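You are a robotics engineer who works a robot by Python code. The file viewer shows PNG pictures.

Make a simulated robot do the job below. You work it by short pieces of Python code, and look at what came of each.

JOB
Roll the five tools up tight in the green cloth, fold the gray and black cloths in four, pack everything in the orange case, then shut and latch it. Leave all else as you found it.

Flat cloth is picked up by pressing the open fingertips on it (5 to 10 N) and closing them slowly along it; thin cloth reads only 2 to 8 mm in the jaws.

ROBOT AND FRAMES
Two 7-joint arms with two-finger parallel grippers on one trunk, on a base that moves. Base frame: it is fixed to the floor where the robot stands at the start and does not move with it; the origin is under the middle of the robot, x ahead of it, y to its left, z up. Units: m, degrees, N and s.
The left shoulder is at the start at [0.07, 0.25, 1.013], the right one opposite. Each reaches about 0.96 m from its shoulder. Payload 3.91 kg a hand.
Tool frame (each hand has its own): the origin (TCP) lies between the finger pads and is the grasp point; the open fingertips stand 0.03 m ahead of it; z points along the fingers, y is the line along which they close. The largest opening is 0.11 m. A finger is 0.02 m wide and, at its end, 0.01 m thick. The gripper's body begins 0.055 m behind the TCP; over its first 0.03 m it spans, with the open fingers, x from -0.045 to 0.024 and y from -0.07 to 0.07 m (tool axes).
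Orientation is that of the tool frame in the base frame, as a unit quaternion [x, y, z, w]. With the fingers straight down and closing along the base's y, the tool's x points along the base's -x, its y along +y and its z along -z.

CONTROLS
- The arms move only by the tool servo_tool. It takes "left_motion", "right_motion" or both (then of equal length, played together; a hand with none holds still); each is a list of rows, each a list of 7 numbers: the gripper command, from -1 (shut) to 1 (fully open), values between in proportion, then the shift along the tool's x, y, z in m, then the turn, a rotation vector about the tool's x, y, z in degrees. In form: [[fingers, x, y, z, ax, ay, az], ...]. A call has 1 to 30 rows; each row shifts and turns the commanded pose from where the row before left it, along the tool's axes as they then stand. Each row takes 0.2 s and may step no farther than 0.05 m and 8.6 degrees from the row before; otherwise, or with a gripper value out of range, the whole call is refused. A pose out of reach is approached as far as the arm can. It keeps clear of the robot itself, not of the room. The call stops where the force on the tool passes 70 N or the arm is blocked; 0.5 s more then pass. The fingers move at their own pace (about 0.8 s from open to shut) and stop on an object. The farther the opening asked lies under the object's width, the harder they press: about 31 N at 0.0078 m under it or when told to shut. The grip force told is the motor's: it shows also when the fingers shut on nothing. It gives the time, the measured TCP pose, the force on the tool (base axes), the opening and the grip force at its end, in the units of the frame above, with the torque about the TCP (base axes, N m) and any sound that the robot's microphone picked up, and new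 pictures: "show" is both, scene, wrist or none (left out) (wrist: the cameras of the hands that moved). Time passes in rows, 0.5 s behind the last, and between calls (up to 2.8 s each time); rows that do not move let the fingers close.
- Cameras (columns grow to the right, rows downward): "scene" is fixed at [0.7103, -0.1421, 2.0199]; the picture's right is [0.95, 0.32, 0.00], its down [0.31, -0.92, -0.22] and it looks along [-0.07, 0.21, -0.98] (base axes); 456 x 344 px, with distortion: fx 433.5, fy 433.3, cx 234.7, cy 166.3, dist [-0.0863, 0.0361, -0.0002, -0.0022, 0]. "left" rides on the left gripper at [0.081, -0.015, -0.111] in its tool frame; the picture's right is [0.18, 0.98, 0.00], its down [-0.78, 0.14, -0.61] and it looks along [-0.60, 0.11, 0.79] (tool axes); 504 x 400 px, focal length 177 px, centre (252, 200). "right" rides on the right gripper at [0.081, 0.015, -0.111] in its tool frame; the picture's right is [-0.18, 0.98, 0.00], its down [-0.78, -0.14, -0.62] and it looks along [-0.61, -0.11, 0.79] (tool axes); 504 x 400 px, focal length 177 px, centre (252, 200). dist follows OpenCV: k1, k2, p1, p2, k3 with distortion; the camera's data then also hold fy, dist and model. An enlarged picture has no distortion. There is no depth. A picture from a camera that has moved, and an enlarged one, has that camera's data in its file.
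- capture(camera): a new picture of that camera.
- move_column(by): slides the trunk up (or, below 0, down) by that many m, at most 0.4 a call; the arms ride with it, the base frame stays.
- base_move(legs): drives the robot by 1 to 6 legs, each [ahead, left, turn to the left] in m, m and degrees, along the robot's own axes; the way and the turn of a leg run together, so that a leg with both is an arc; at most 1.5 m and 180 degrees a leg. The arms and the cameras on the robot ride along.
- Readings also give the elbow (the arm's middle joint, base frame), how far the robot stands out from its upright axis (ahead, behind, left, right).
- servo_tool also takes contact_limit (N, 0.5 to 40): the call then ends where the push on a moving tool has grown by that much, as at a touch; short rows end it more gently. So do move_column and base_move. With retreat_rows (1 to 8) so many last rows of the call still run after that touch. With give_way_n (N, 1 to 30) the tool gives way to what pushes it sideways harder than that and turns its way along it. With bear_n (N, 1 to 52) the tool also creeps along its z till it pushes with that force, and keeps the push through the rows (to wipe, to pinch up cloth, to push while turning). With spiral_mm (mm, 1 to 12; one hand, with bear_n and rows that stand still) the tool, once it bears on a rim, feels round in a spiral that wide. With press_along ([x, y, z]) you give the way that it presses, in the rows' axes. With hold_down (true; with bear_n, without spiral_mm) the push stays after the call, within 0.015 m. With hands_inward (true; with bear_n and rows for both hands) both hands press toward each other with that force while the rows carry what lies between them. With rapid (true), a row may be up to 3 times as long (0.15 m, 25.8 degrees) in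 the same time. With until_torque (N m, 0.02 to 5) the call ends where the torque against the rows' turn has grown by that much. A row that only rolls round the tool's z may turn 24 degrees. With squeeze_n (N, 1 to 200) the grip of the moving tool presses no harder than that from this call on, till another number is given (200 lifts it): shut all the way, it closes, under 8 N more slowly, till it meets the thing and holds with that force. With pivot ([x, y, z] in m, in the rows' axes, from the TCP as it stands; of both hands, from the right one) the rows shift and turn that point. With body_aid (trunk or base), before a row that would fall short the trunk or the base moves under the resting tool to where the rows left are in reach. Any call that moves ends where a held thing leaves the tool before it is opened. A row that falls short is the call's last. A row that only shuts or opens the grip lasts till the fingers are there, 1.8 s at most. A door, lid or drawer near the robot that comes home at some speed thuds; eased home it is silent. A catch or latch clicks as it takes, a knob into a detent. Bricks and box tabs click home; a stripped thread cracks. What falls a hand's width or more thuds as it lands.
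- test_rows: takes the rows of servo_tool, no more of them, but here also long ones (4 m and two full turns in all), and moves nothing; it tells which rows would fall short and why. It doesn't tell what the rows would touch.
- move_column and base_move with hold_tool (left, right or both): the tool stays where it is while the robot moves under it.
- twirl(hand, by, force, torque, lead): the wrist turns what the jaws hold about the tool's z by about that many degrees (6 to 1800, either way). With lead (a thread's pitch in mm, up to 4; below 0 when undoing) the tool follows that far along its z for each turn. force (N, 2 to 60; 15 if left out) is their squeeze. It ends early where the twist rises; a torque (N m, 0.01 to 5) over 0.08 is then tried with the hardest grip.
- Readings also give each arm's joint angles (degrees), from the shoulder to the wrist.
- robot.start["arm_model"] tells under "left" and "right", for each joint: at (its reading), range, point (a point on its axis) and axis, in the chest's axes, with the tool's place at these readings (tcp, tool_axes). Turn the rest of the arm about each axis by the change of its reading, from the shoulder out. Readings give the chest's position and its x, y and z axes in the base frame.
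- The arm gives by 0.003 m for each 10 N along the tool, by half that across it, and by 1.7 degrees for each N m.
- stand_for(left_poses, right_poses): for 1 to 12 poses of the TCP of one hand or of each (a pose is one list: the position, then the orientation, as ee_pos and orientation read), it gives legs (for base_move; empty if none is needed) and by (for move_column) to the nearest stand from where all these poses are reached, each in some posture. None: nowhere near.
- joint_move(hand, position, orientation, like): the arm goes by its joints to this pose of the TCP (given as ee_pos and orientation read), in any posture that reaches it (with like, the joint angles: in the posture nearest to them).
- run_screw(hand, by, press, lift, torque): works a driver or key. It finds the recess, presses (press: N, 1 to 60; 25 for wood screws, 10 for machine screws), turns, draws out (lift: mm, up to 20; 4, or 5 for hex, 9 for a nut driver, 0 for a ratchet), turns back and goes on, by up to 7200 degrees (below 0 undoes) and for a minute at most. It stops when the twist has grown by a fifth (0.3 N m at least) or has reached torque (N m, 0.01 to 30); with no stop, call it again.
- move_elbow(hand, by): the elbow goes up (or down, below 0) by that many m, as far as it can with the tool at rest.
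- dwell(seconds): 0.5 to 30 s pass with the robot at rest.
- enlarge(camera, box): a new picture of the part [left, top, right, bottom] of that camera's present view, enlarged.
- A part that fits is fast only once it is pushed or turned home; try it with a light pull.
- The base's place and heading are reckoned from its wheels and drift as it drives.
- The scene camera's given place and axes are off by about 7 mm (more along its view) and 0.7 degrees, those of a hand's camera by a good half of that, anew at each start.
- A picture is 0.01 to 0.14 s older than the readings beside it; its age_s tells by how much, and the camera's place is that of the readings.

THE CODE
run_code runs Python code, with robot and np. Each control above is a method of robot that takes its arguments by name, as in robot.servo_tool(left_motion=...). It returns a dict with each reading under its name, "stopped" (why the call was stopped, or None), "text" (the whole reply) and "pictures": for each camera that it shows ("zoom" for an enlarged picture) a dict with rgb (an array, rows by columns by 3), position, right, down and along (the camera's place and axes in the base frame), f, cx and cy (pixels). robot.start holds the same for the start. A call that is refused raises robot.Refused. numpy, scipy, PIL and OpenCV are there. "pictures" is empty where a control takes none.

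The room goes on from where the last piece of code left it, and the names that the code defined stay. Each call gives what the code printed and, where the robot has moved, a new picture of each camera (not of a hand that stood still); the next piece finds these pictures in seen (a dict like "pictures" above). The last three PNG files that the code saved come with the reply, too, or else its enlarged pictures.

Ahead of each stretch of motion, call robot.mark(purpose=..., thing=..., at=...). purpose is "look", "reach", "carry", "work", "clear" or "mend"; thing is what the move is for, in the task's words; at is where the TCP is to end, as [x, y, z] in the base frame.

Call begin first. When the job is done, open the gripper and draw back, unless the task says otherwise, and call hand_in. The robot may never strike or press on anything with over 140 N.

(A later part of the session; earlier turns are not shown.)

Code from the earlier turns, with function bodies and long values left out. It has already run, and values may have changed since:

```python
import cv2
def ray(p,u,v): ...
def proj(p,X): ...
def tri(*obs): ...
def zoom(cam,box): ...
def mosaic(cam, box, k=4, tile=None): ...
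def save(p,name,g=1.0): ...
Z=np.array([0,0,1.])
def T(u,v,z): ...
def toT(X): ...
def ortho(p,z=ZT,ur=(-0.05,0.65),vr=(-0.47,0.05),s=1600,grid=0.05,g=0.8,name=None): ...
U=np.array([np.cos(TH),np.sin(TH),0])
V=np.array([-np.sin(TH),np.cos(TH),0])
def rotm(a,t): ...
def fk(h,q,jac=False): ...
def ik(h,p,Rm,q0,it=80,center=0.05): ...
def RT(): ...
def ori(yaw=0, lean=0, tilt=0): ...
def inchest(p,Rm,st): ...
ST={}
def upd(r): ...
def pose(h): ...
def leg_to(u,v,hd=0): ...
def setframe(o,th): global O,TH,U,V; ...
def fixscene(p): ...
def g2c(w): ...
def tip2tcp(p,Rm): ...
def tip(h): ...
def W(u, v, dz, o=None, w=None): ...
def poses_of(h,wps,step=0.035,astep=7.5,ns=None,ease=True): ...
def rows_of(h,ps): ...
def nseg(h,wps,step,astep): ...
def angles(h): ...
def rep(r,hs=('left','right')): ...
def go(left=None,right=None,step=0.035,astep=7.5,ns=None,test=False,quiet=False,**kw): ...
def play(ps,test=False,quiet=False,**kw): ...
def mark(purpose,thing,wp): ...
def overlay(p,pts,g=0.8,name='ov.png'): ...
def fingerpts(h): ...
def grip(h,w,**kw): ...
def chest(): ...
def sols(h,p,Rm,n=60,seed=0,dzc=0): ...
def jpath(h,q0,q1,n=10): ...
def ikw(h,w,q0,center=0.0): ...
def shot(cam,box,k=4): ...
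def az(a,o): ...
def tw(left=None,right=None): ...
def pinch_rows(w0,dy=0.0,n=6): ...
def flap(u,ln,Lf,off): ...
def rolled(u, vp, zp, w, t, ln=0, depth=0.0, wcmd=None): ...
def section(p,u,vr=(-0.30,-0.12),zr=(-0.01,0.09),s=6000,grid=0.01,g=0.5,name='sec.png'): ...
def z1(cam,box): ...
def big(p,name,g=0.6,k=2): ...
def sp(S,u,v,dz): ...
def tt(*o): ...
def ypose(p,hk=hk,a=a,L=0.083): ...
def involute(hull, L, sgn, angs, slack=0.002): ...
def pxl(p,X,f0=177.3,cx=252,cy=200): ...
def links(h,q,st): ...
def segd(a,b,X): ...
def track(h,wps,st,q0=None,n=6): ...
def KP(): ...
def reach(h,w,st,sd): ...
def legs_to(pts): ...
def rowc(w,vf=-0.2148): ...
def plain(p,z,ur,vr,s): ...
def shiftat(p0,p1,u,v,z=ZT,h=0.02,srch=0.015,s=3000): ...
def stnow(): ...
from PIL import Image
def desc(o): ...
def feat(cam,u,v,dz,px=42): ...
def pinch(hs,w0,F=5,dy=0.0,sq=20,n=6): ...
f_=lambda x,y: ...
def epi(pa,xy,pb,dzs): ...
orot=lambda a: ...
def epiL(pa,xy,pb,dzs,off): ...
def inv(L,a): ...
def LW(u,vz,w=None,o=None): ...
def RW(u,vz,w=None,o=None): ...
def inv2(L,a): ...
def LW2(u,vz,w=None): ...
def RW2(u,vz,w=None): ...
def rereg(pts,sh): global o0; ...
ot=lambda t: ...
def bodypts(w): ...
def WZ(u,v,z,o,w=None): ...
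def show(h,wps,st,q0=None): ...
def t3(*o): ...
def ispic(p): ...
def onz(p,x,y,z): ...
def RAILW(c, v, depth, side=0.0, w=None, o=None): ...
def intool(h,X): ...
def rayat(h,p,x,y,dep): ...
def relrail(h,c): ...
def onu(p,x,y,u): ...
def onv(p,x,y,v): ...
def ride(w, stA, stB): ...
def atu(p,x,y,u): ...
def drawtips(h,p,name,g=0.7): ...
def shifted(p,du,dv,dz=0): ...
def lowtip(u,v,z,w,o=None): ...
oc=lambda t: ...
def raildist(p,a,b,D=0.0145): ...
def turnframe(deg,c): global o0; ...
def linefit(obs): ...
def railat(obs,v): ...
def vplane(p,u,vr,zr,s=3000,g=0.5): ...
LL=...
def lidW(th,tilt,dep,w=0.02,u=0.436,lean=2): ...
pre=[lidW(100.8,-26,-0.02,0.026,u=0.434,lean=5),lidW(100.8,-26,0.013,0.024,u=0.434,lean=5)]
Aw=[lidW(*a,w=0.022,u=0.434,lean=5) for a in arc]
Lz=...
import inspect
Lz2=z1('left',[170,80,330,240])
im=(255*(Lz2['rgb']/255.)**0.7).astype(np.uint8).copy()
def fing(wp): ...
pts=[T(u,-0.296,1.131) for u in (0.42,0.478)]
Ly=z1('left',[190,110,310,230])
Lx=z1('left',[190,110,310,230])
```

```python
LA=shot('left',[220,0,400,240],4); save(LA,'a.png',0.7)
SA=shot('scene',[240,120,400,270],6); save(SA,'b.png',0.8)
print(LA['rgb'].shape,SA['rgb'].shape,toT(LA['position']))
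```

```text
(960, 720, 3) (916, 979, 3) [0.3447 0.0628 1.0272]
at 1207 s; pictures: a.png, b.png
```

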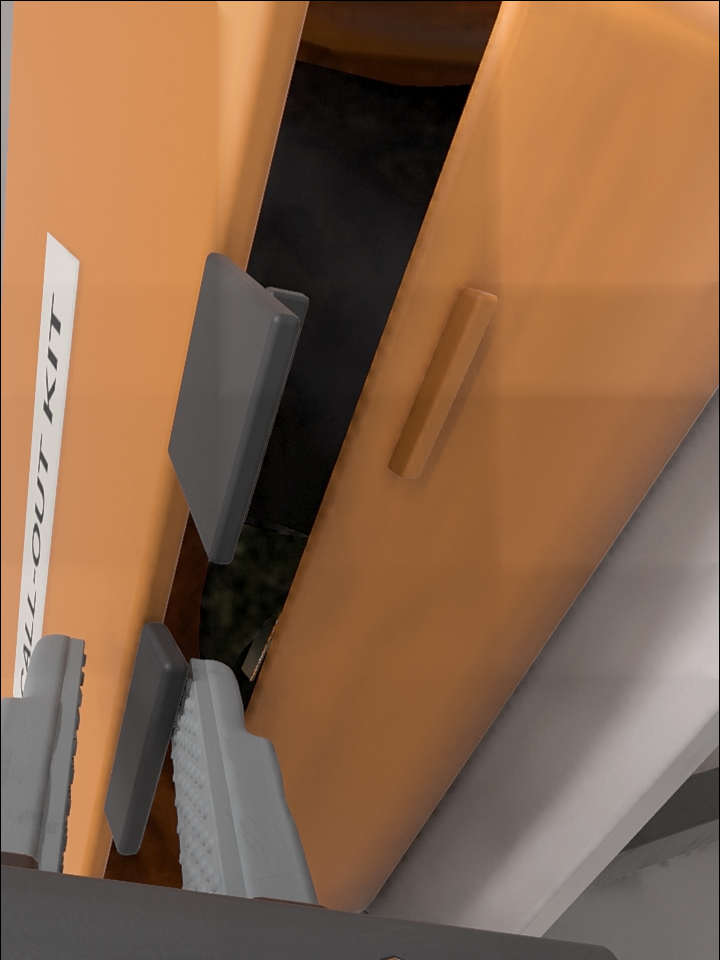

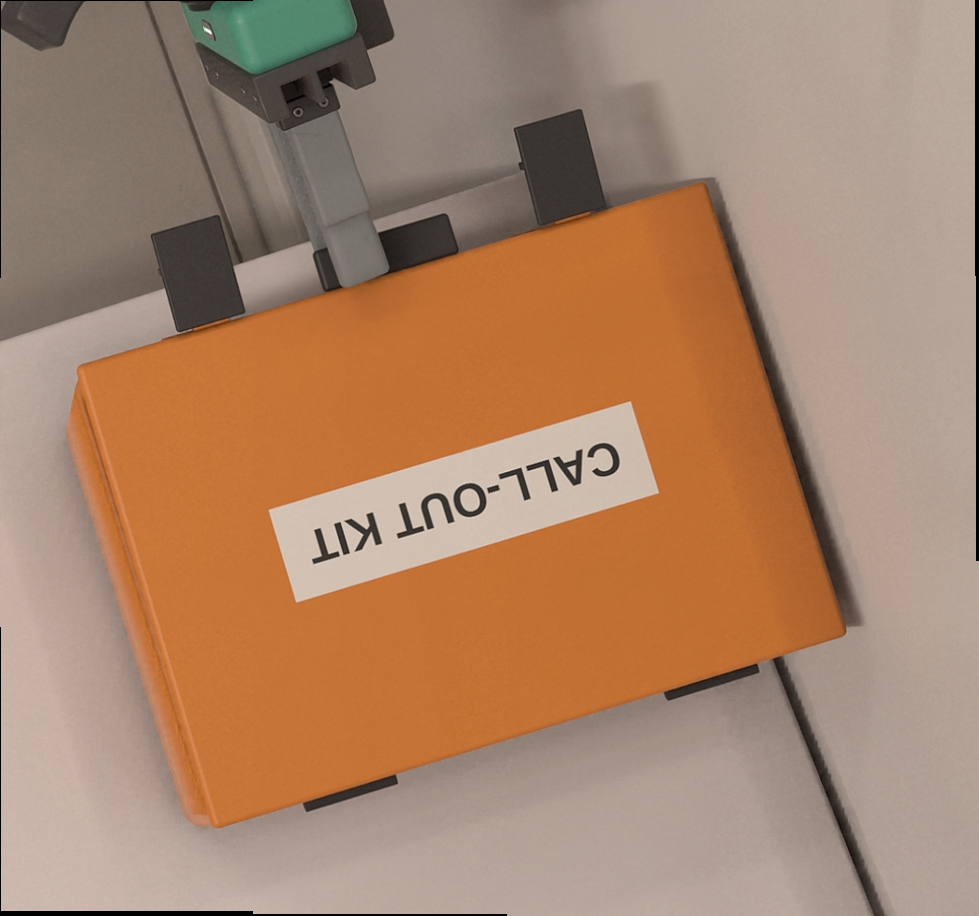

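```python
wl=[lidW(6,-66,0.012,0.022,u=0.434,lean=5),lidW(0,-68,0.012,0.022,u=0.434,lean=5)]
print(tw(wl,None)['text'] if False else '')
mark('work','lid of the orange case',wl[-1])
r=go(left=wl,ns=[4,4],contact_limit=6)
LB=shot('left',[190,0,370,240],4); save(LB,'a.png',0.7)
print(r['text'][-400:])
```

```text
t 1208.9 stopped: None
  left tip [ 0.4365 -0.0442] dz 0.1189 z [ 0.09 -0.93 -0.37] y [ 0.03  0.37 -0.93] w 0.0222 gf 0.9 F [ 0.2 -0.1  3.2] q [47, 57, -64, 98, -90, 14, -119] elb [0.33 0.52 1.06]
  > left joints allow a turn about the tool's z of: [50.0, -290.0]
  > heard: thud
0.9, 116.9, 80.2, -58.2, -82.9]
right_elbow: [0.273, -0.646, 1.1921]
left joints allow a turn about the tool's z of: [50.0, -290.0]
trunk travel left (down, up): [-0.65, 0.29]
robot x, y, heading: [0.0819, -0.0129, -2.7]
stands out: [0.7, 0.29, 0.66, 0.69]
chest position: [0.0891, -0.0154, 1.2148]
chest axes: [[0.9987, -0.0504, -0.0031], [0.0504, 0.9987, 0.0004], [0.003, -0.0005, 1.0]]
heard: thud
at 1211 s; pictures: scene, left, a.png
```

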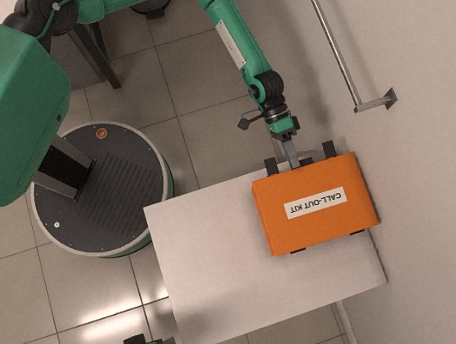

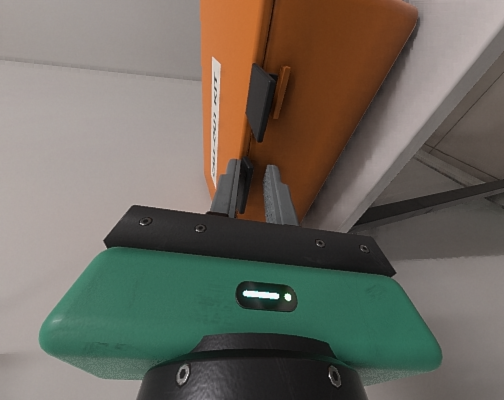

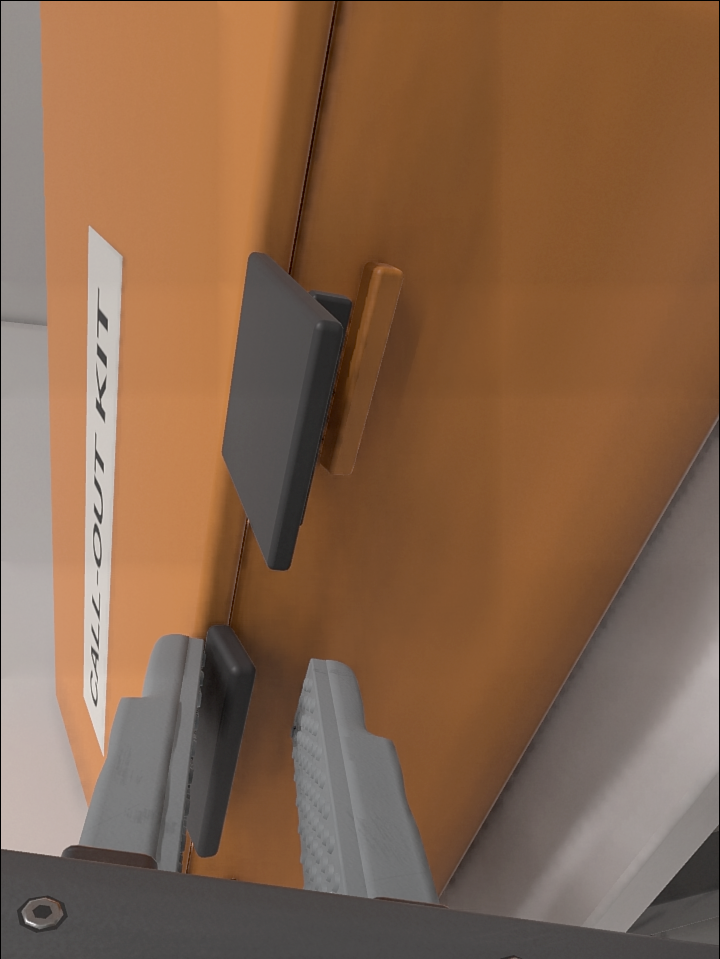

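```python
SB=shot('scene',[250,130,360,200],9); save(SB,'b.png',0.8)
print(SB['rgb'].shape)
print('catch -u outer',t3((LA,497,297),(LB,403,268)))
print('catch -u top',t3((LA,467,290),(LB,370,263)))
print('catch +u outer',t3((LA,418,477),(LB,352,473)))
print(toT(LB['position']))
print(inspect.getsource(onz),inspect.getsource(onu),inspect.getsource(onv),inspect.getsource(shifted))
```

```text
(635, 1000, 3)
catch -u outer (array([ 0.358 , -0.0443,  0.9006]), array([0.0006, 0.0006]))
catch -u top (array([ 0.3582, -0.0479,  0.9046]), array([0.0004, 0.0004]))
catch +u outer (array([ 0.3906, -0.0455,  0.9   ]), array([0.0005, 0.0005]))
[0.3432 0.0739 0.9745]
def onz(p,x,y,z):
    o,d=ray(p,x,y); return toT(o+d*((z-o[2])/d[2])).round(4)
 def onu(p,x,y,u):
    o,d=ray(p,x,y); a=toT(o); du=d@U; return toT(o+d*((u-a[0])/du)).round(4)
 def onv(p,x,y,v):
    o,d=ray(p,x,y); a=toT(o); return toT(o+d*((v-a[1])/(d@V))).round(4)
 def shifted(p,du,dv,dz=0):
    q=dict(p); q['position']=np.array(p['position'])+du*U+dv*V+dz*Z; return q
at 1211 s; pictures: b.png
```

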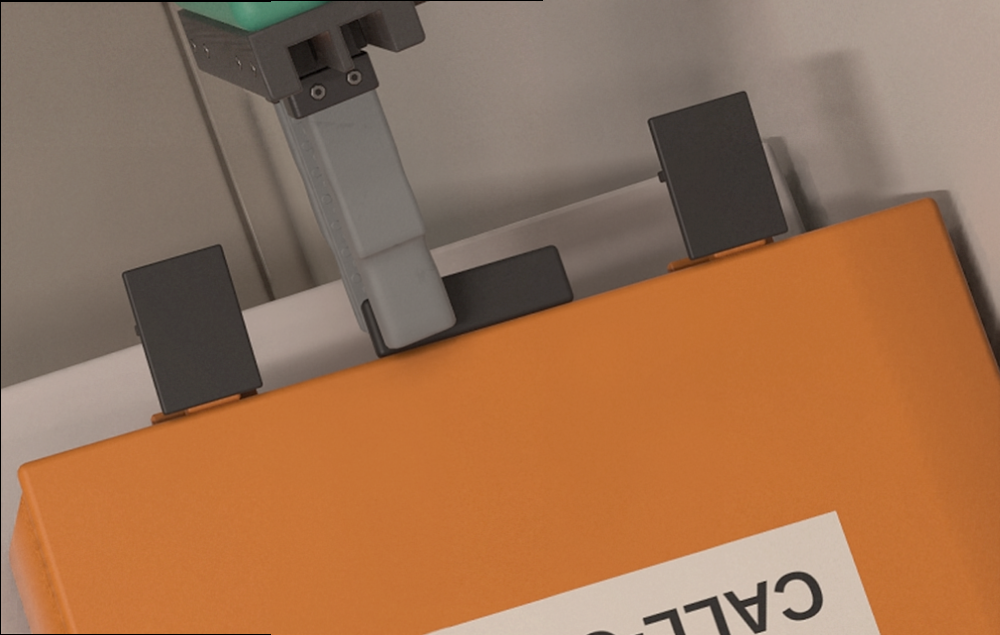

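```python
print(tip('left'),ST['left_gripper_width'])
P,Rm=pose('left')
for x in(-0.01,0.01): print('upper finger outer tip corner',toT(P+Rm@np.array([x,-(0.011+0.01),0.03])))
print('scene finger corners',onz(SB,386,349,0.935),onz(SB,456,324,0.935))
for n,(x,y) in dict(h1=(167,413),h2=(263,386),t1=(122,272),t2=(220,245),H1=(692,259),H2=(788,234),T1=(648,119),T2=(746,92),tab1=(362,301),tab2=(556,246),lid1=(20,466),lid2=(936,199)).items():
    print(n,onz(SB,x,y,0.922),onz(SB,x,y,0.93))
for n,(x,y) in dict(h1=(250,253),t1=(318,323),t1b=(342,324),hook=(352,298)).items(): print(n,onu(LB,x,y,0.3595))
for n,(x,y) in dict(h2=(222,452),t2=(270,568),t2b=(290,570)).items(): print(n,onu(LB,x,y,0.3895))
print('seam',onu(LB,293,265,0.358),onv(LB,293,265,-0.050),onv(LB,335,5,-0.0492))
section(LB,0.3595,vr=(-0.07,0.02),zr=(0.08,0.15),s=9000,name='a.png',g=0.6)
```

```text
[ 0.4365 -0.0442  0.9149] 0.0222
upper finger outer tip corner [ 0.4458 -0.0513  0.935 ]
upper finger outer tip corner [ 0.4259 -0.0527  0.9338]
scene finger corners [ 0.4132 -0.0478  0.935 ] [ 0.4347 -0.0471  0.935 ]
h1 [ 0.3497 -0.0438  0.922 ] [ 0.3485 -0.0451  0.93  ]
h2 [ 0.3785 -0.0449  0.922 ] [ 0.3772 -0.0462  0.93  ]
t1 [ 3.509e-01 -3.000e-04  9.220e-01] [ 0.3498 -0.002   0.93  ]
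t2 [ 0.3805 -0.0016  0.922 ] [ 0.3792 -0.0032  0.93  ]
H1 [ 0.5092 -0.048   0.922 ] [ 0.5069 -0.0493  0.93  ]
H2 [ 0.5383 -0.0497  0.922 ] [ 0.5358 -0.051   0.93  ]
T1 [ 0.5119 -0.0046  0.922 ] [ 0.5096 -0.0062  0.93  ]
T2 [ 0.5421 -0.0058  0.922 ] [ 0.5395 -0.0075  0.93  ]
tab1 [ 0.414  -0.0301  0.922 ] [ 0.4125 -0.0315  0.93  ]
tab2 [ 0.473  -0.0321  0.922 ] [ 0.471  -0.0336  0.93  ]
lid1 [ 0.3046 -0.0453  0.922 ] [ 0.3038 -0.0467  0.93  ]
lid2 [ 0.583  -0.0532  0.922 ] [ 0.5802 -0.0545  0.93  ]
h1 [ 0.3595 -0.0555  0.9223]
t1 [ 0.3595 -0.0107  0.931 ]
t1b [ 0.3595 -0.0114  0.9275]
hook [ 0.3595 -0.0278  0.9178]
h2 [ 0.3895 -0.0531  0.9239]
t2 [ 0.3895 -0.0098  0.9318]
t2b [ 0.3895 -0.009   0.929 ]
seam [ 0.358  -0.0378  0.9227] [ 0.3596 -0.05    0.917 ] [ 0.3315 -0.0492  0.9173]
at 1211 s; pictures: a.png
```

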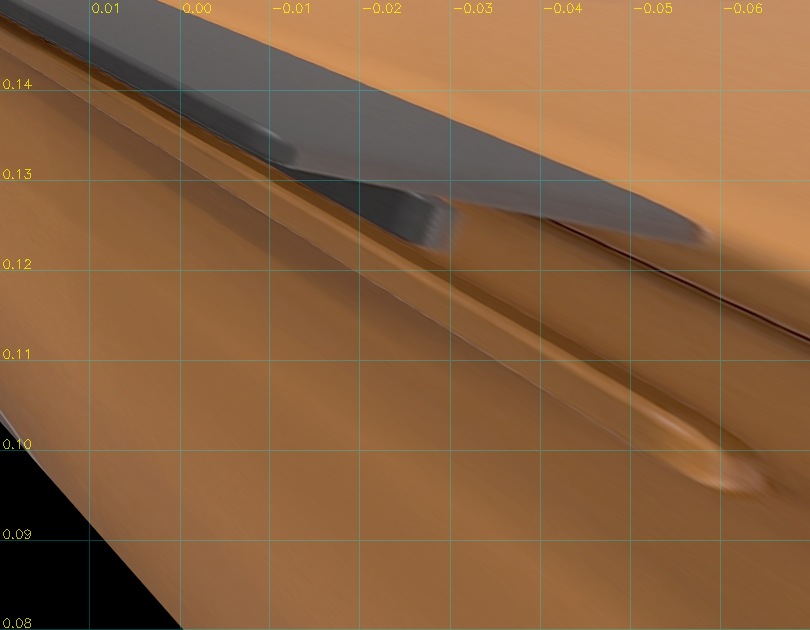

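```python
oL=ori(-1.5,5,-68)
oR=ori(90,25,0)
Lw=[WZ(0.436,-0.022,0.919,oL,0.022),WZ(0.425,-0.018,0.955,oL,0.006),WZ(0.375,-0.023,0.950,oL,0.0)]
Rw=[WZ(0.16,-0.27,0.985,oR,0.012),WZ(0.34,-0.175,0.975,oR,0.0),WZ(0.41,-0.145,0.942,oR,0.0)]
r=tw(Lw,Rw); print(r['text'] if r else r)
show('right',Rw,stnow())
l1=[WZ(0.375,-0.022,0.915,oL,0),WZ(0.375,-0.029,0.897,oL,0),WZ(0.375,-0.034,0.887,oL,0),WZ(0.375,-0.045,0.885,oL,0)]
oL2=ori(-1.5,8,-68)
l2=[WZ(0.535,-0.0275,0.950,oL2,0),WZ(0.535,-0.0265,0.915,oL2,0),WZ(0.535,-0.0335,0.897,oL2,0),WZ(0.535,-0.0385,0.887,oL2,0),WZ(0.535,-0.0495,0.885,oL2,0)]
show('left',Lw+l1+l2,stnow())
print(np.round([oR[:,i]@np.c_[U,V,Z] for i in range(3)],2))
```

```text
every row is in reach
every row is in reach
   right ([78, 43, -80, 107, 73, -71, -67], np.float64(0.0), [-0.28, -0.39, 1.16], [0.07, -0.27, 1.18], np.float64(0.245))
   right ([79, 14, -79, 79, 68, -73, -65], np.float64(0.0), [-0.1, -0.31, 1.14], [0.25, -0.18, 1.17], np.float64(0.139))
   right ([76, 1, -78, 62, 64, -70, -71], np.float64(0.0), [-0.04, -0.24, 1.12], [0.32, -0.15, 1.14], np.float64(0.135))
   left ([42, 59, -60, 100, -88, 16, -122], np.float64(0.0), [0.32, 0.53, 1.06], [0.42, 0.18, 1.0], np.float64(0.441))
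   left ([46, 62, -61, 105, -95, 17, -111], np.float64(0.0), [0.32, 0.54, 1.08], [0.41, 0.19, 1.04], np.float64(0.451))
   left ([36, 59, -52, 112, -117, 21, -93], np.float64(0.0), [0.3, 0.55, 1.05], [0.36, 0.18, 1.03], np.float64(0.445))
   left ([32, 57, -51, 109, -116, 19, -99], np.float64(0.0), [0.29, 0.55, 1.03], [0.36, 0.18, 1.0], np.float64(0.44))
   left ([31, 55, -51, 107, -116, 18, -101], np.float64(0.0), [0.29, 0.54, 1.01], [0.36, 0.17, 0.98], np.float64(0.43))
   left ([31, 54, -51, 106, -116, 18, -102], np.float64(0.0), [0.29, 0.53, 1.01], [0.36, 0.17, 0.97], np.float64(0.423))
   left ([31, 52, -51, 105, -117, 19, -102], np.float64(0.0), [0.29, 0.52, 1.0], [0.36, 0.16, 0.97], np.float64(0.412))
   left ([43, 52, -47, 85, -79, 29, -136], np.float64(0.0), [0.32, 0.5, 1.04], [0.5, 0.17, 1.03], np.float64(0.44))
   left ([37, 48, -41, 83, -80, 30, -141], np.float64(0.0), [0.3, 0.49, 1.01], [0.5, 0.18, 1.0], np.float64(0.434))
   left ([36, 46, -39, 81, -81, 31, -143], np.float64(0.0), [0.3, 0.48, 0.99], [0.5, 0.17, 0.98], np.float64(0.424))
   left ([35, 44, -38, 79, -81, 31, -145], np.float64(0.0), [0.29, 0.47, 0.98], [0.5, 0.16, 0.97], np.float64(0.418))
   left ([36, 43, -39, 78, -82, 31, -144], np.float64(0.0), [0.3, 0.46, 0.98], [0.5, 0.15, 0.97], np.float64(0.406))
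[[-0.   -1.   -0.  ]
 [-0.91  0.   -0.42]
 [ 0.42 -0.   -0.91]]
at 1211 s; pictures: scene
```

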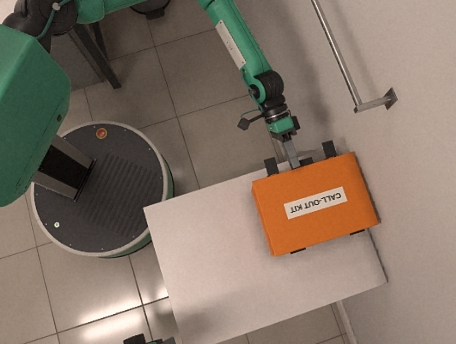

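```python
mark('reach','latches of the orange case',Lw[-1])
r=go(left=Lw,right=Rw,ns=[7,6,4])
LC=shot('left',[190,100,330,240],5); save(LC,'a.png',0.7)
RC=z1('right',[170,90,340,230]); save(RC,'b.png',0.8)
```

```text
t 1215.0 stopped: None
  left tip [ 0.3748 -0.0235] dz 0.1528 z [ 0.09 -0.92 -0.38] y [ 0.02  0.38 -0.92] w 0.0 gf 19.1 F [0.5 0.9 0.3] q [41, 61, -58, 113, -122, 19, -86] elb [0.31 0.55 1.06]
  right tip [ 0.4112 -0.1445] dz 0.1457 z [ 0.42 -0.   -0.91] y [-0.91 -0.   -0.42] w 0.0 gf 0.0 F [ 0.5  1.  -0.2] q [83, 2, -90, 62, 74, -64, -68] elb [-0.04 -0.25  1.17]
  > left joints allow a turn about the tool's z of: [130.0, -310.0]
  > right joints allow a turn about the tool's z of: [260.0, -100.0]
at 1216 s; pictures: scene, right, left, a.png, b.png
```

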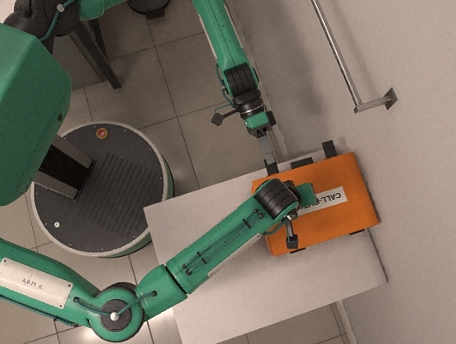

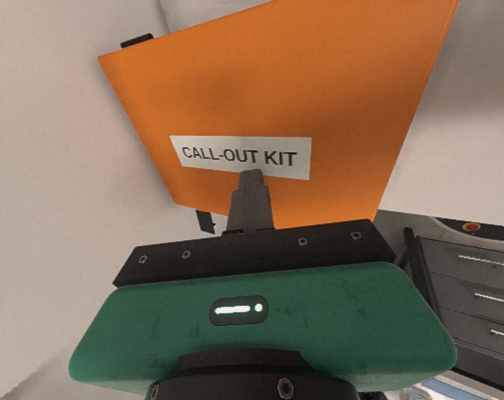

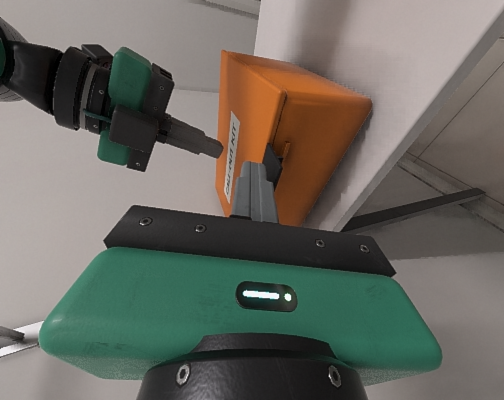

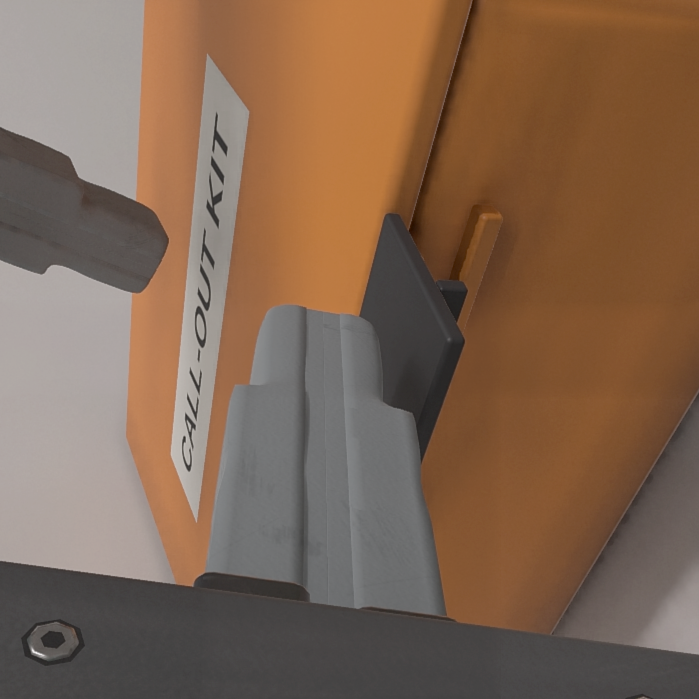

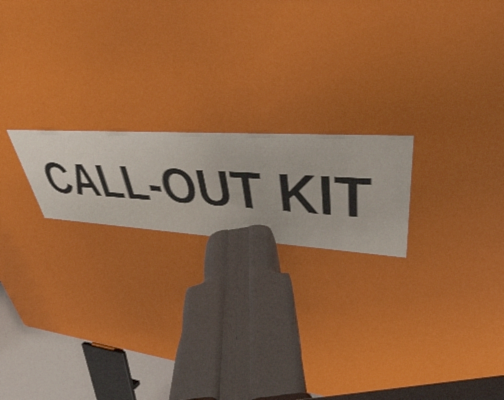

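```python
print('flap hinge -u',t3((LB,250,253),(LC,387,214)))
print('flap tip -u top',t3((LB,318,323),(LC,449,338)))
print('catch outer -u',t3((LB,403,268),(LC,502,214),(LA,497,297)))
print('hook',t3((LB,352,298),(LC,466,283)))
print('label corner',t3((LB,89,226),(LC,207,54)),t3((LB,123,256),(LC,249,112)))
P,Rm=pose('right')
mark('work','lid of the orange case',P+np.array([0,0,-0.018]))
g=0.0
rows=[[-1,0,0,0,0,0,0]]
dn=Rm.T@np.array([0,0,-1.0])
r=upd(robot.servo_tool(right_motion=[[-1,*(dn*0.004),0,0,0]]*3,contact_limit=6))
rep(r,['right'])
```

```text
flap hinge -u (array([ 0.3577, -0.0403,  0.9287]), array([0.0003, 0.0003]))
flap tip -u top (array([ 0.3578, -0.0016,  0.9359]), array([0.0002, 0.0002]))
catch outer -u (array([ 0.3579, -0.0405,  0.9035]), array([0.0011, 0.001 , 0.0011]))
hook (array([ 0.3576, -0.0159,  0.9248]), array([0.0003, 0.0003]))
label corner (array([ 0.3713, -0.1572,  0.9275]), array([0.0007, 0.0007])) (array([ 0.3712, -0.1181,  0.9281]), array([0.0007, 0.0007]))
t 1217.4 stopped: None
  right tip [ 0.4113 -0.1447] dz 0.1344 z [ 0.42 -0.   -0.91] y [-0.91 -0.   -0.42] w 0.0 gf 0.2 F [ 0.6  0.8 -0.1] q [82, 2, -90, 62, 74, -63, -68] elb [-0.04 -0.25  1.16]
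  > right joints allow a turn about the tool's z of: [260.0, -100.0]
at 1217 s; pictures: scene, right
```

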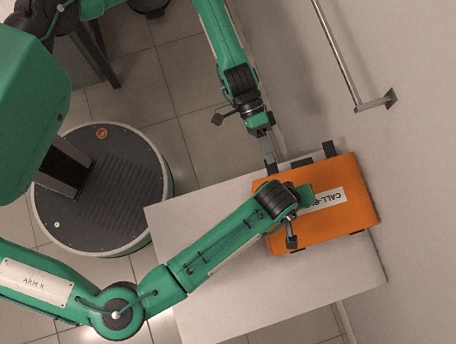

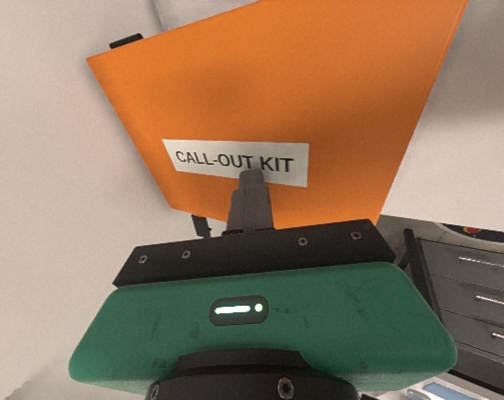

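```python
P,Rm=pose('right'); dn=Rm.T@np.array([0,0,-1.0])
r=upd(robot.servo_tool(right_motion=[[-1,0,0,0,0,0,0]]*4,bear_n=15,hold_down=True,press_along=[float(x) for x in dn]))
rep(r,['right']); print(r['text'][:600])
```

```text
t 1218.4 stopped: None
  right tip [ 0.4113 -0.1447] dz 0.1255 z [ 0.43 -0.   -0.91] y [-0.91 -0.   -0.42] w 0.0 gf 0.1 F [ 0.8  0.5 13.1] q [81, 2, -90, 62, 73, -62, -68] elb [-0.04 -0.25  1.15]
  > right joints allow a turn about the tool's z of: [260.0, -100.0]
clock: 1218.4
left_ee_pos: [0.7088, 0.1719, 0.9606]
left_orientation: [-0.282, 0.78, -0.512, 0.221]
left_force: [-0.3, 1.2, 0.2]
left_mean force: [-0.28, 1.13, 0.34]
left_wrist_torque: [-0.02, 0.01, -0.09]
left_gripper_width: 0.0
left_finger_force: 18.6
left_joint angles: [40.9, 61.0, -58.2, 112.9, -121.7, 18.9, -86.5]
left_elbow: [0.3301, 0.565, 1.0639]
right_ee_pos: [0.8214, 0.0702, 0.9487]
right_orientation: [0.877, -0.429, 0.097, -0.195]
right_force: [0.3, 0.9, 13.1]
right_mean force: [0.36, 0.61, 6.12]
right_still pressing with: 15
right_wrist_torque: [-0.03, -0.09, -0.02]
right_gripper_w
at 1219 s; pictures: scene, right
```

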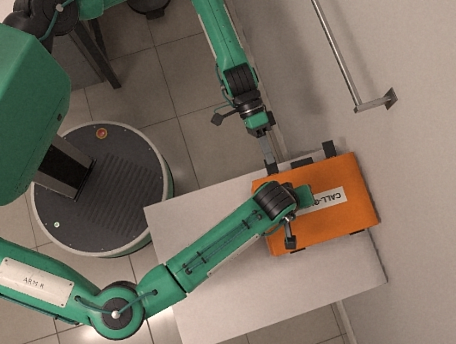

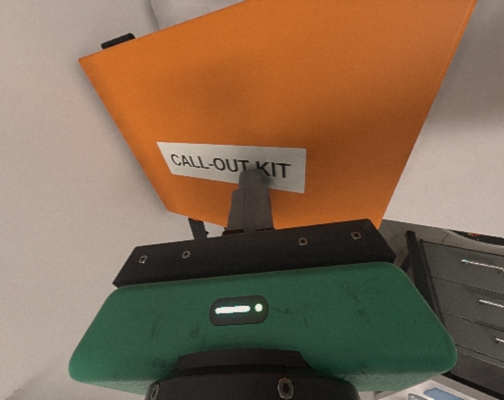

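```python
l1=[WZ(0.374,-0.019,0.918,oL,0),WZ(0.374,-0.024,0.900,oL,0),WZ(0.374,-0.030,0.889,oL,0)]
mark('work','latch of the orange case',l1[-1])
r=go(left=l1,ns=[5,3,4],contact_limit=12)
print([l for l in r['text'].split('\n') if 'right_force' in l or 'pressing' in l or 'heard' in l])
LD=shot('left',[190,100,330,240],5); save(LD,'a.png',0.7)
```

```text
t 1222.1 stopped: None
  left tip [ 0.3736 -0.0308] dz 0.0931 z [ 0.09 -0.92 -0.37] y [ 0.03  0.38 -0.93] w 0.0 gf 18.6 F [0.3 1.  0.2] q [37, 57, -60, 107, -124, 14, -90] elb [0.3  0.54 1.04]
  > left joints allow a turn about the tool's z of: [130.0, -320.0]
  > heard: click
['right_force: [0.0, 1.1, 14.1]', 'right_still pressing with: 15', 'heard: click']
at 1222 s; pictures: scene, left, a.png
```

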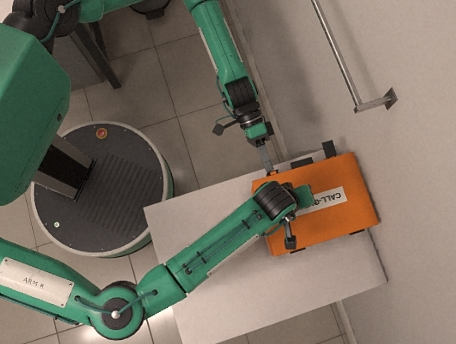

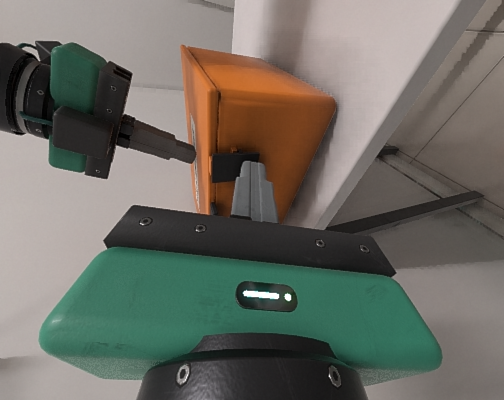

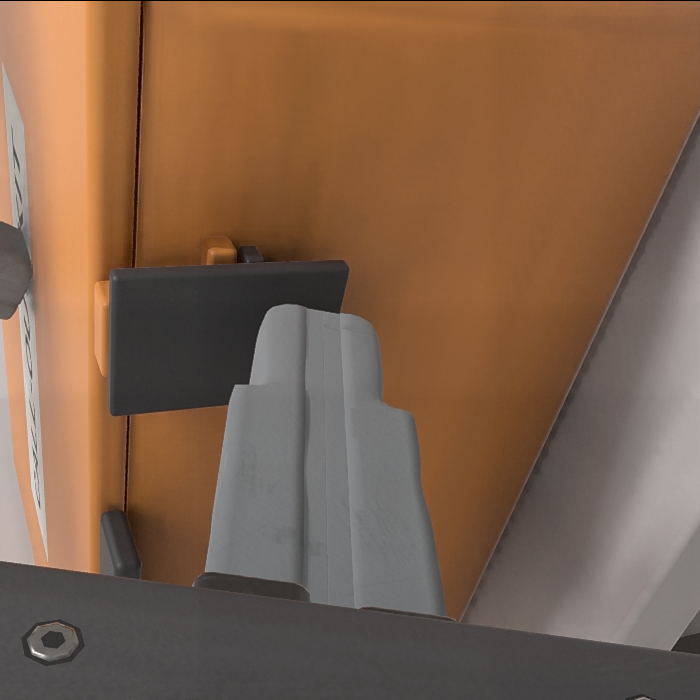

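```python
for n,(x,y) in dict(h=(110,269),t=(347,262)).items(): print(n,onu(LD,x,y,0.3578),onv(LD,x,y,-0.039))
print('h2',onu(LD,110,414,0.3878))
print('catch',t3((LC,502,214),(LD,234,247),(LB,403,268)))
LD2=z1('left',[222,135,272,175]); save(LD2,'a.png',0.6)
print(onv(LD,141,20,-0.047),onv(LD,127,490,-0.049))
```

```text
h [ 0.3578 -0.0373  0.9237] [ 0.3588 -0.039   0.9234]
t [ 0.3578 -0.0344  0.8832] [ 0.3608 -0.039   0.8807]
h2 [ 0.3878 -0.0369  0.9241]
catch (array([ 0.3575, -0.0402,  0.9028]), array([0.0012, 0.0009, 0.0007]))
[ 0.3233 -0.047   0.917 ] [ 0.4208 -0.049   0.918 ]
at 1222 s; pictures: a.png
```

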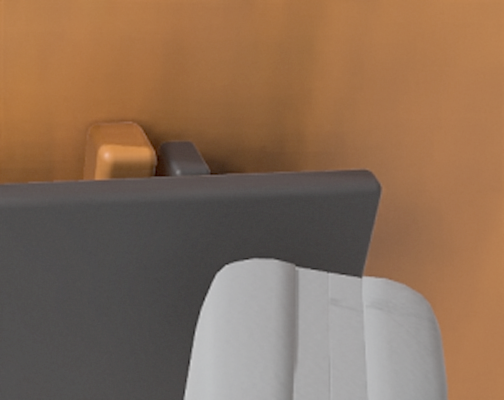

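```python
w=WZ(0.374,-0.037,0.886,oL,0)
mark('work','latch of the orange case',w)
r=go(left=[w],ns=[5],contact_limit=8)
print([l for l in r['text'].split('\n') if 'right_force' in l or 'pressing' in l or 'heard' in l])
LE=shot('left',[190,100,330,240],5); save(LE,'a.png',0.7)
```

```text
t 1223.7 stopped: None
  left tip [ 0.374  -0.0351] dz 0.0916 z [ 0.08 -0.93 -0.37] y [ 0.02  0.37 -0.93] w 0.0 gf 18.9 F [-1.3  5.2  3.4] q [38, 57, -61, 106, -123, 13, -91] elb [0.31 0.53 1.04]
  > left joints allow a turn about the tool's z of: [130.0, -320.0]
['right_force: [0.8, 1.1, 13.5]', 'right_still pressing with: 15']
at 1224 s; pictures: scene, left, a.png
```

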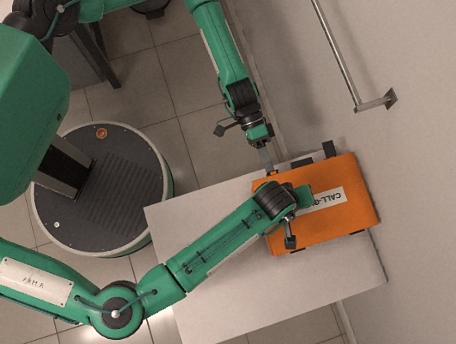

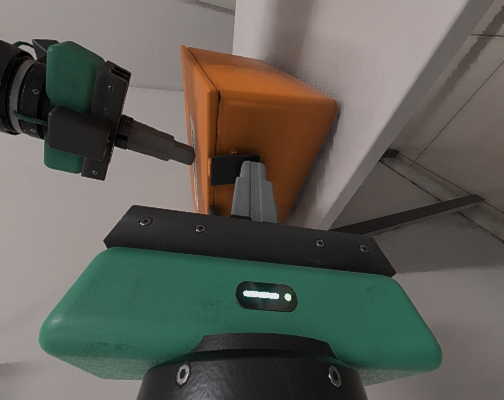

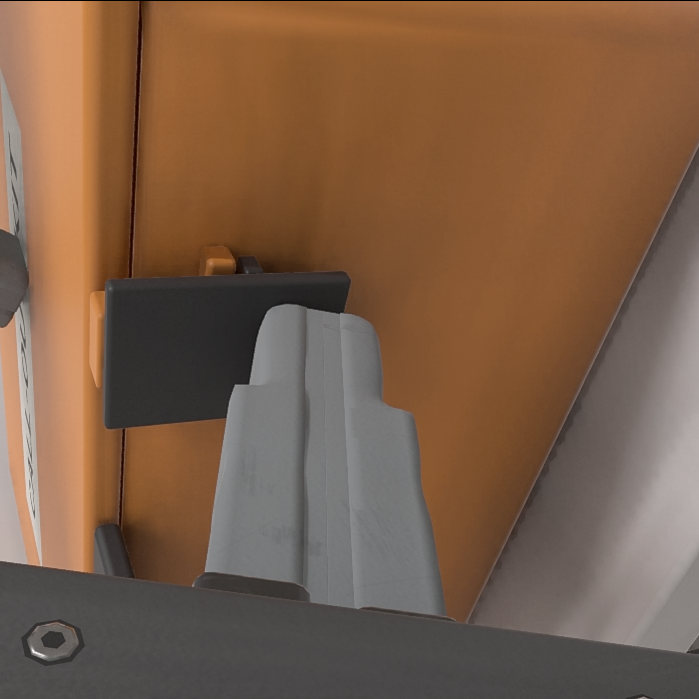

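```python
oLm=ori(-1.5,6.5,-68)
m=[WZ(0.385,-0.014,0.903,oL,0),WZ(0.435,-0.008,0.950,oL,0),WZ(0.495,-0.019,0.962,oLm,0),WZ(0.534,-0.027,0.951,oL2,0)]
mark('reach','latch of the orange case',m[-1])
r=go(left=m,ns=[2,3,3,3])
print([l for l in r['text'].split('\n') if 'right_force' in l or 'pressing' in l or 'heard' in l])
LF=shot('left',[190,100,330,240],5); save(LF,'a.png',0.7)
```

```text
t 1226.9 stopped: None
  left tip [ 0.5341 -0.0296] dz 0.1536 z [ 0.13 -0.92 -0.37] y [ 0.03  0.38 -0.92] w 0.0 gf 18.1 F [0.2 1.1 0.4] q [53, 56, -62, 86, -67, 22, -140] elb [0.34 0.5  1.08]
  > left joints allow a turn about the tool's z of: [30.0, -360.0]
['right_force: [-0.2, 0.6, 14.2]', 'right_still pressing with: 15']
at 1227 s; pictures: scene, left, a.png
```

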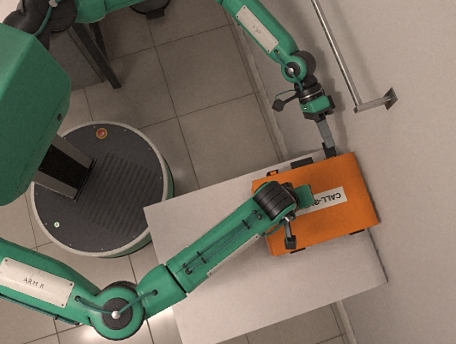

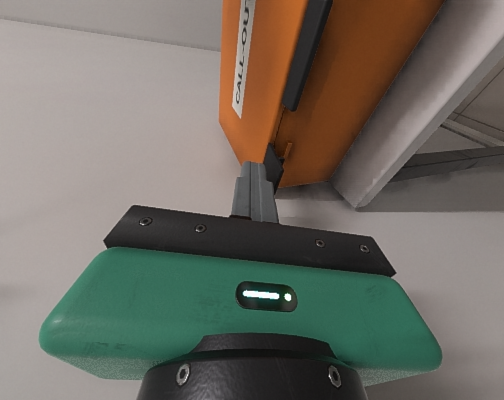

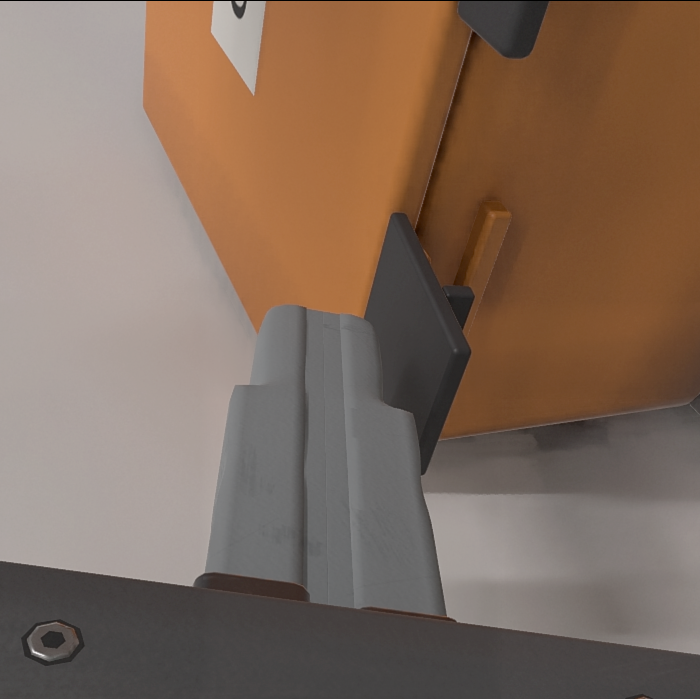

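```python
l2=[WZ(0.534,-0.0235,0.918,oL2,0),WZ(0.534,-0.0285,0.900,oL2,0),WZ(0.534,-0.0345,0.889,oL2,0),WZ(0.534,-0.0415,0.886,oL2,0)]
mark('work','latch of the orange case',l2[-1])
r=go(left=l2,ns=[5,3,3,5],contact_limit=12)
print([l for l in r['text'].split('\n') if 'right_force' in l or 'pressing' in l or 'heard' in l])
LG=shot('left',[190,100,330,240],5); save(LG,'a.png',0.7)
```

```text
t 1231.0 stopped: None
  left tip [ 0.5347 -0.0387] dz 0.0919 z [ 0.15 -0.92 -0.37] y [ 0.02  0.38 -0.93] w 0.0 gf 18.3 F [-0.4  7.1  2.1] q [46, 51, -58, 80, -65, 20, -149] elb [0.32 0.48 1.04]
  > left joints allow a turn about the tool's z of: [30.0, -360.0]
  > heard: click
['right_force: [0.5, -0.2, 14.3]', 'right_still pressing with: 15', 'heard: click']
at 1231 s; pictures: scene, left, a.png
```

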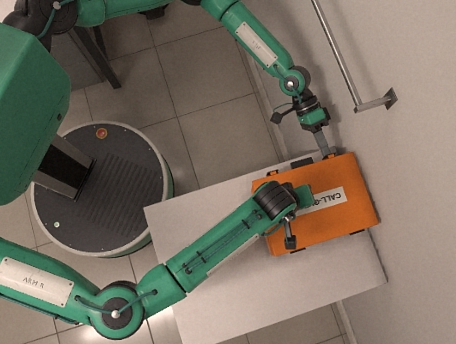

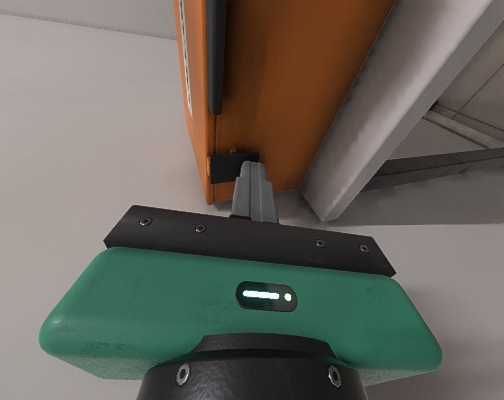

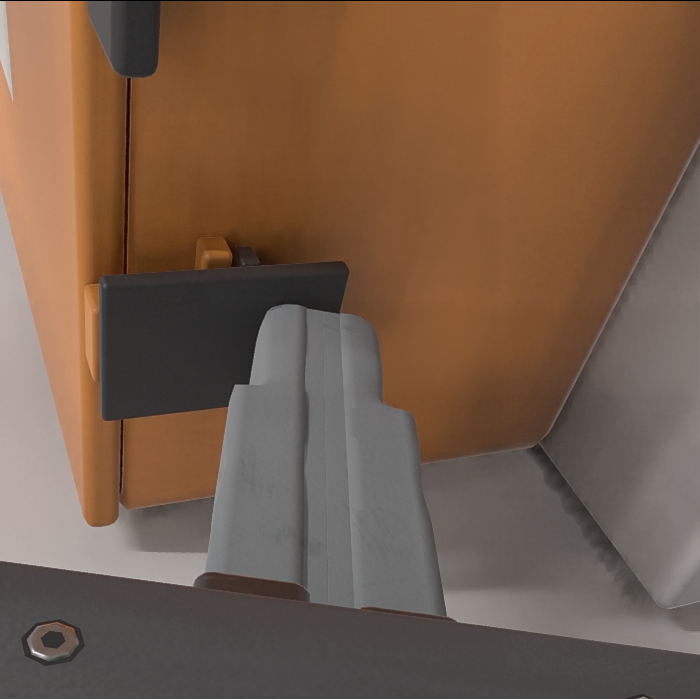

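```python
Lw=[WZ(0.528,-0.005,0.900,oL2,0.01),WZ(0.47,0.05,0.935,oLm,0.06),WZ(0.42,0.09,0.965,ori(-1.5,5,-60),0.11)]
Rw=[WZ(0.40,-0.147,0.96,oR,0.01),WZ(0.30,-0.18,1.01,oR,0.06),WZ(0.17,-0.23,1.03,oR,0.11)]
r=tw(Lw,Rw)
show('left',Lw,stnow()); show('right',Rw,stnow())
if 'every row' in r['text']:
    mark('clear','orange case',Lw[-1])
    r=go(left=Lw,right=Rw,ns=[3,4,5])
    LH=shot('left',[170,60,370,240],4); save(LH,'a.png',0.7)
    SC=shot('scene',[130,120,410,344],3); save(SC,'b.png',0.8)
```

```text
every row is in reach
   left ([34, 51, -41, 85, -77, 29, -144], np.float64(0.0), [0.3, 0.51, 1.01], [0.5, 0.2, 0.98], np.float64(0.453))
   left ([23, 61, -34, 101, -80, 27, -135], np.float64(0.0), [0.28, 0.58, 1.03], [0.45, 0.25, 1.02], np.float64(0.514))
   left ([27, 74, -40, 114, -88, 27, -117], np.float64(0.0), [0.28, 0.63, 1.11], [0.4, 0.28, 1.07], np.float64(0.551))
   right ([79, 4, -80, 66, 67, -70, -69], np.float64(0.0), [-0.05, -0.26, 1.14], [0.31, -0.15, 1.16], np.float64(0.139))
   right ([81, 20, -79, 89, 70, -75, -62], np.float64(0.0), [-0.13, -0.33, 1.16], [0.21, -0.18, 1.21], np.float64(0.173))
   right ([82, 40, -78, 109, 75, -77, -61], np.float64(0.0), [-0.26, -0.38, 1.17], [0.08, -0.23, 1.23], np.float64(0.259))
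t 1234.7 stopped: None
  left tip [0.4196 0.0864] dz 0.1684 z [ 0.09 -0.86 -0.5 ] y [ 0.03  0.51 -0.86] w 0.1101 gf 0.1 F [0.4 1.  0.3] q [52, 78, -69, 114, -84, 19, -117] elb [0.29 0.62 1.16]
  right tip [ 0.1694 -0.2294] dz 0.2261 z [ 0.42 -0.   -0.91] y [-0.91  0.   -0.42] w 0.1101 gf 0.0 F [ 0.3  0.7 -0.4] q [88, 40, -86, 110, 77, -71, -59] elb [-0.26 -0.39  1.2 ]
  > left joints allow a turn about the tool's z of: [50.0, -290.0]
  > right joints allow a turn about the tool's z of: [250.0, -110.0]
at 1235 s; pictures: scene, right, left, a.png, b.png
```

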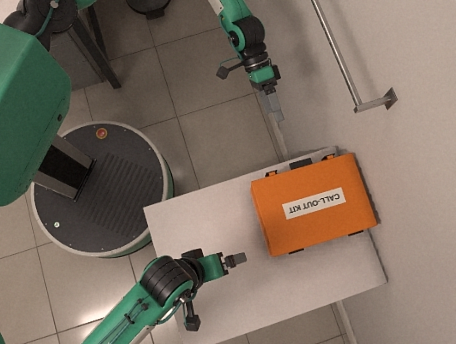

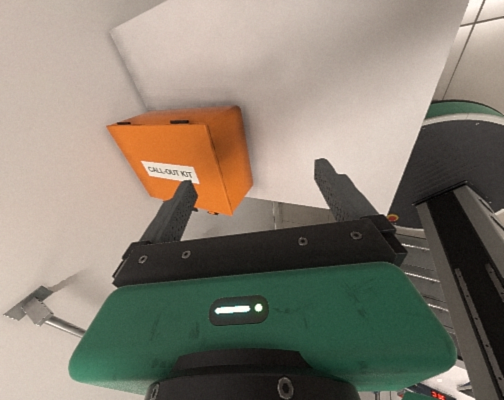

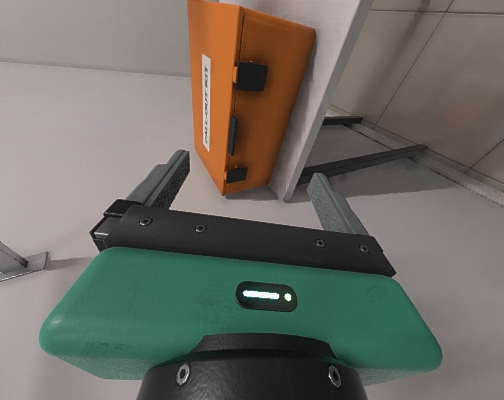

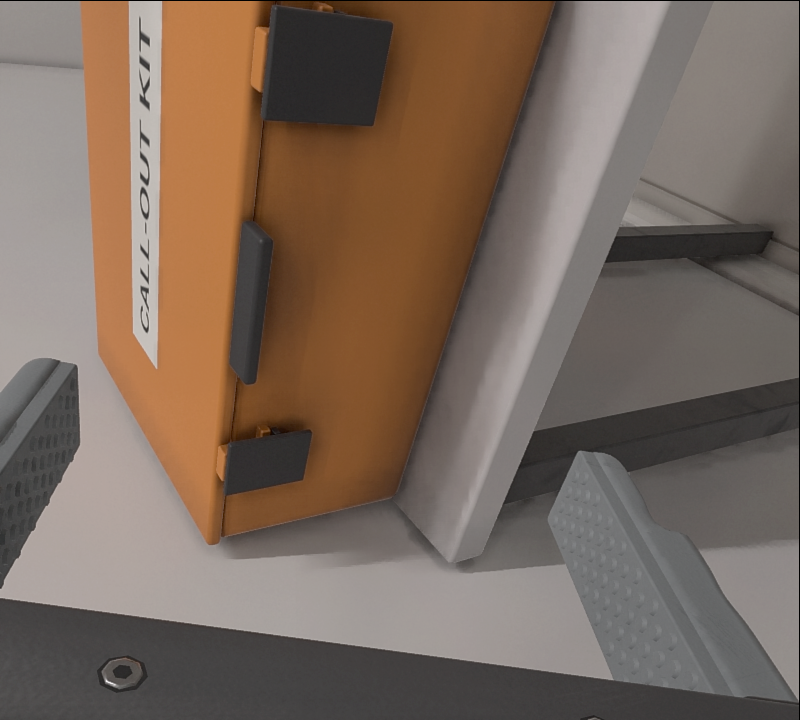

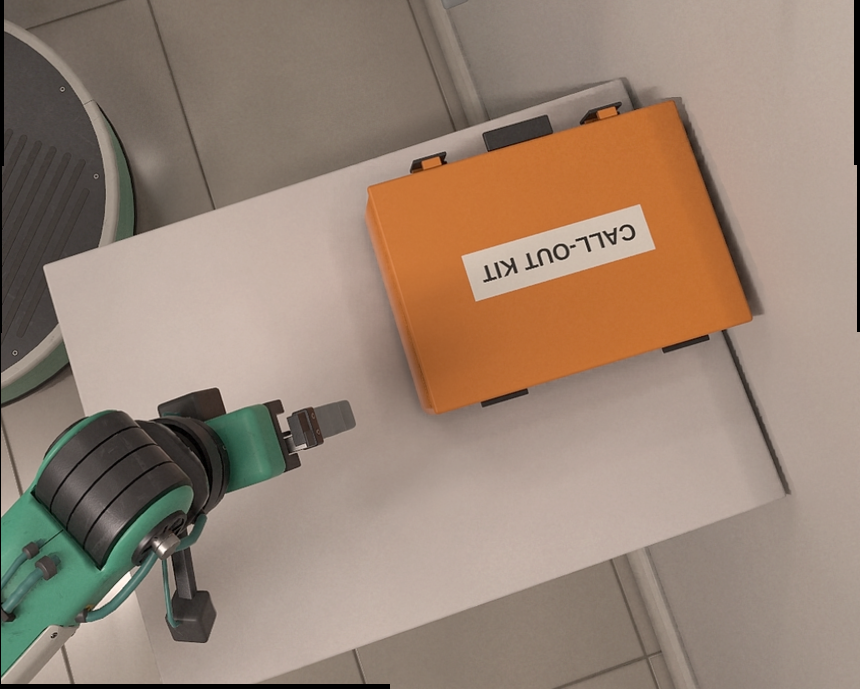

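```python
RZ=shot('right',[95,90,265,225],5); save(RZ,'a.png',0.8)
now=robot.capture(camera='scene')['pictures']['scene']['rgb']
st=robot.start['pictures']['scene']['rgb']
Image.fromarray(np.hstack([st,now])).resize((1824,688),Image.LANCZOS).save('b.png')
```

```text
at 1235 s; pictures: a.png, b.png
```

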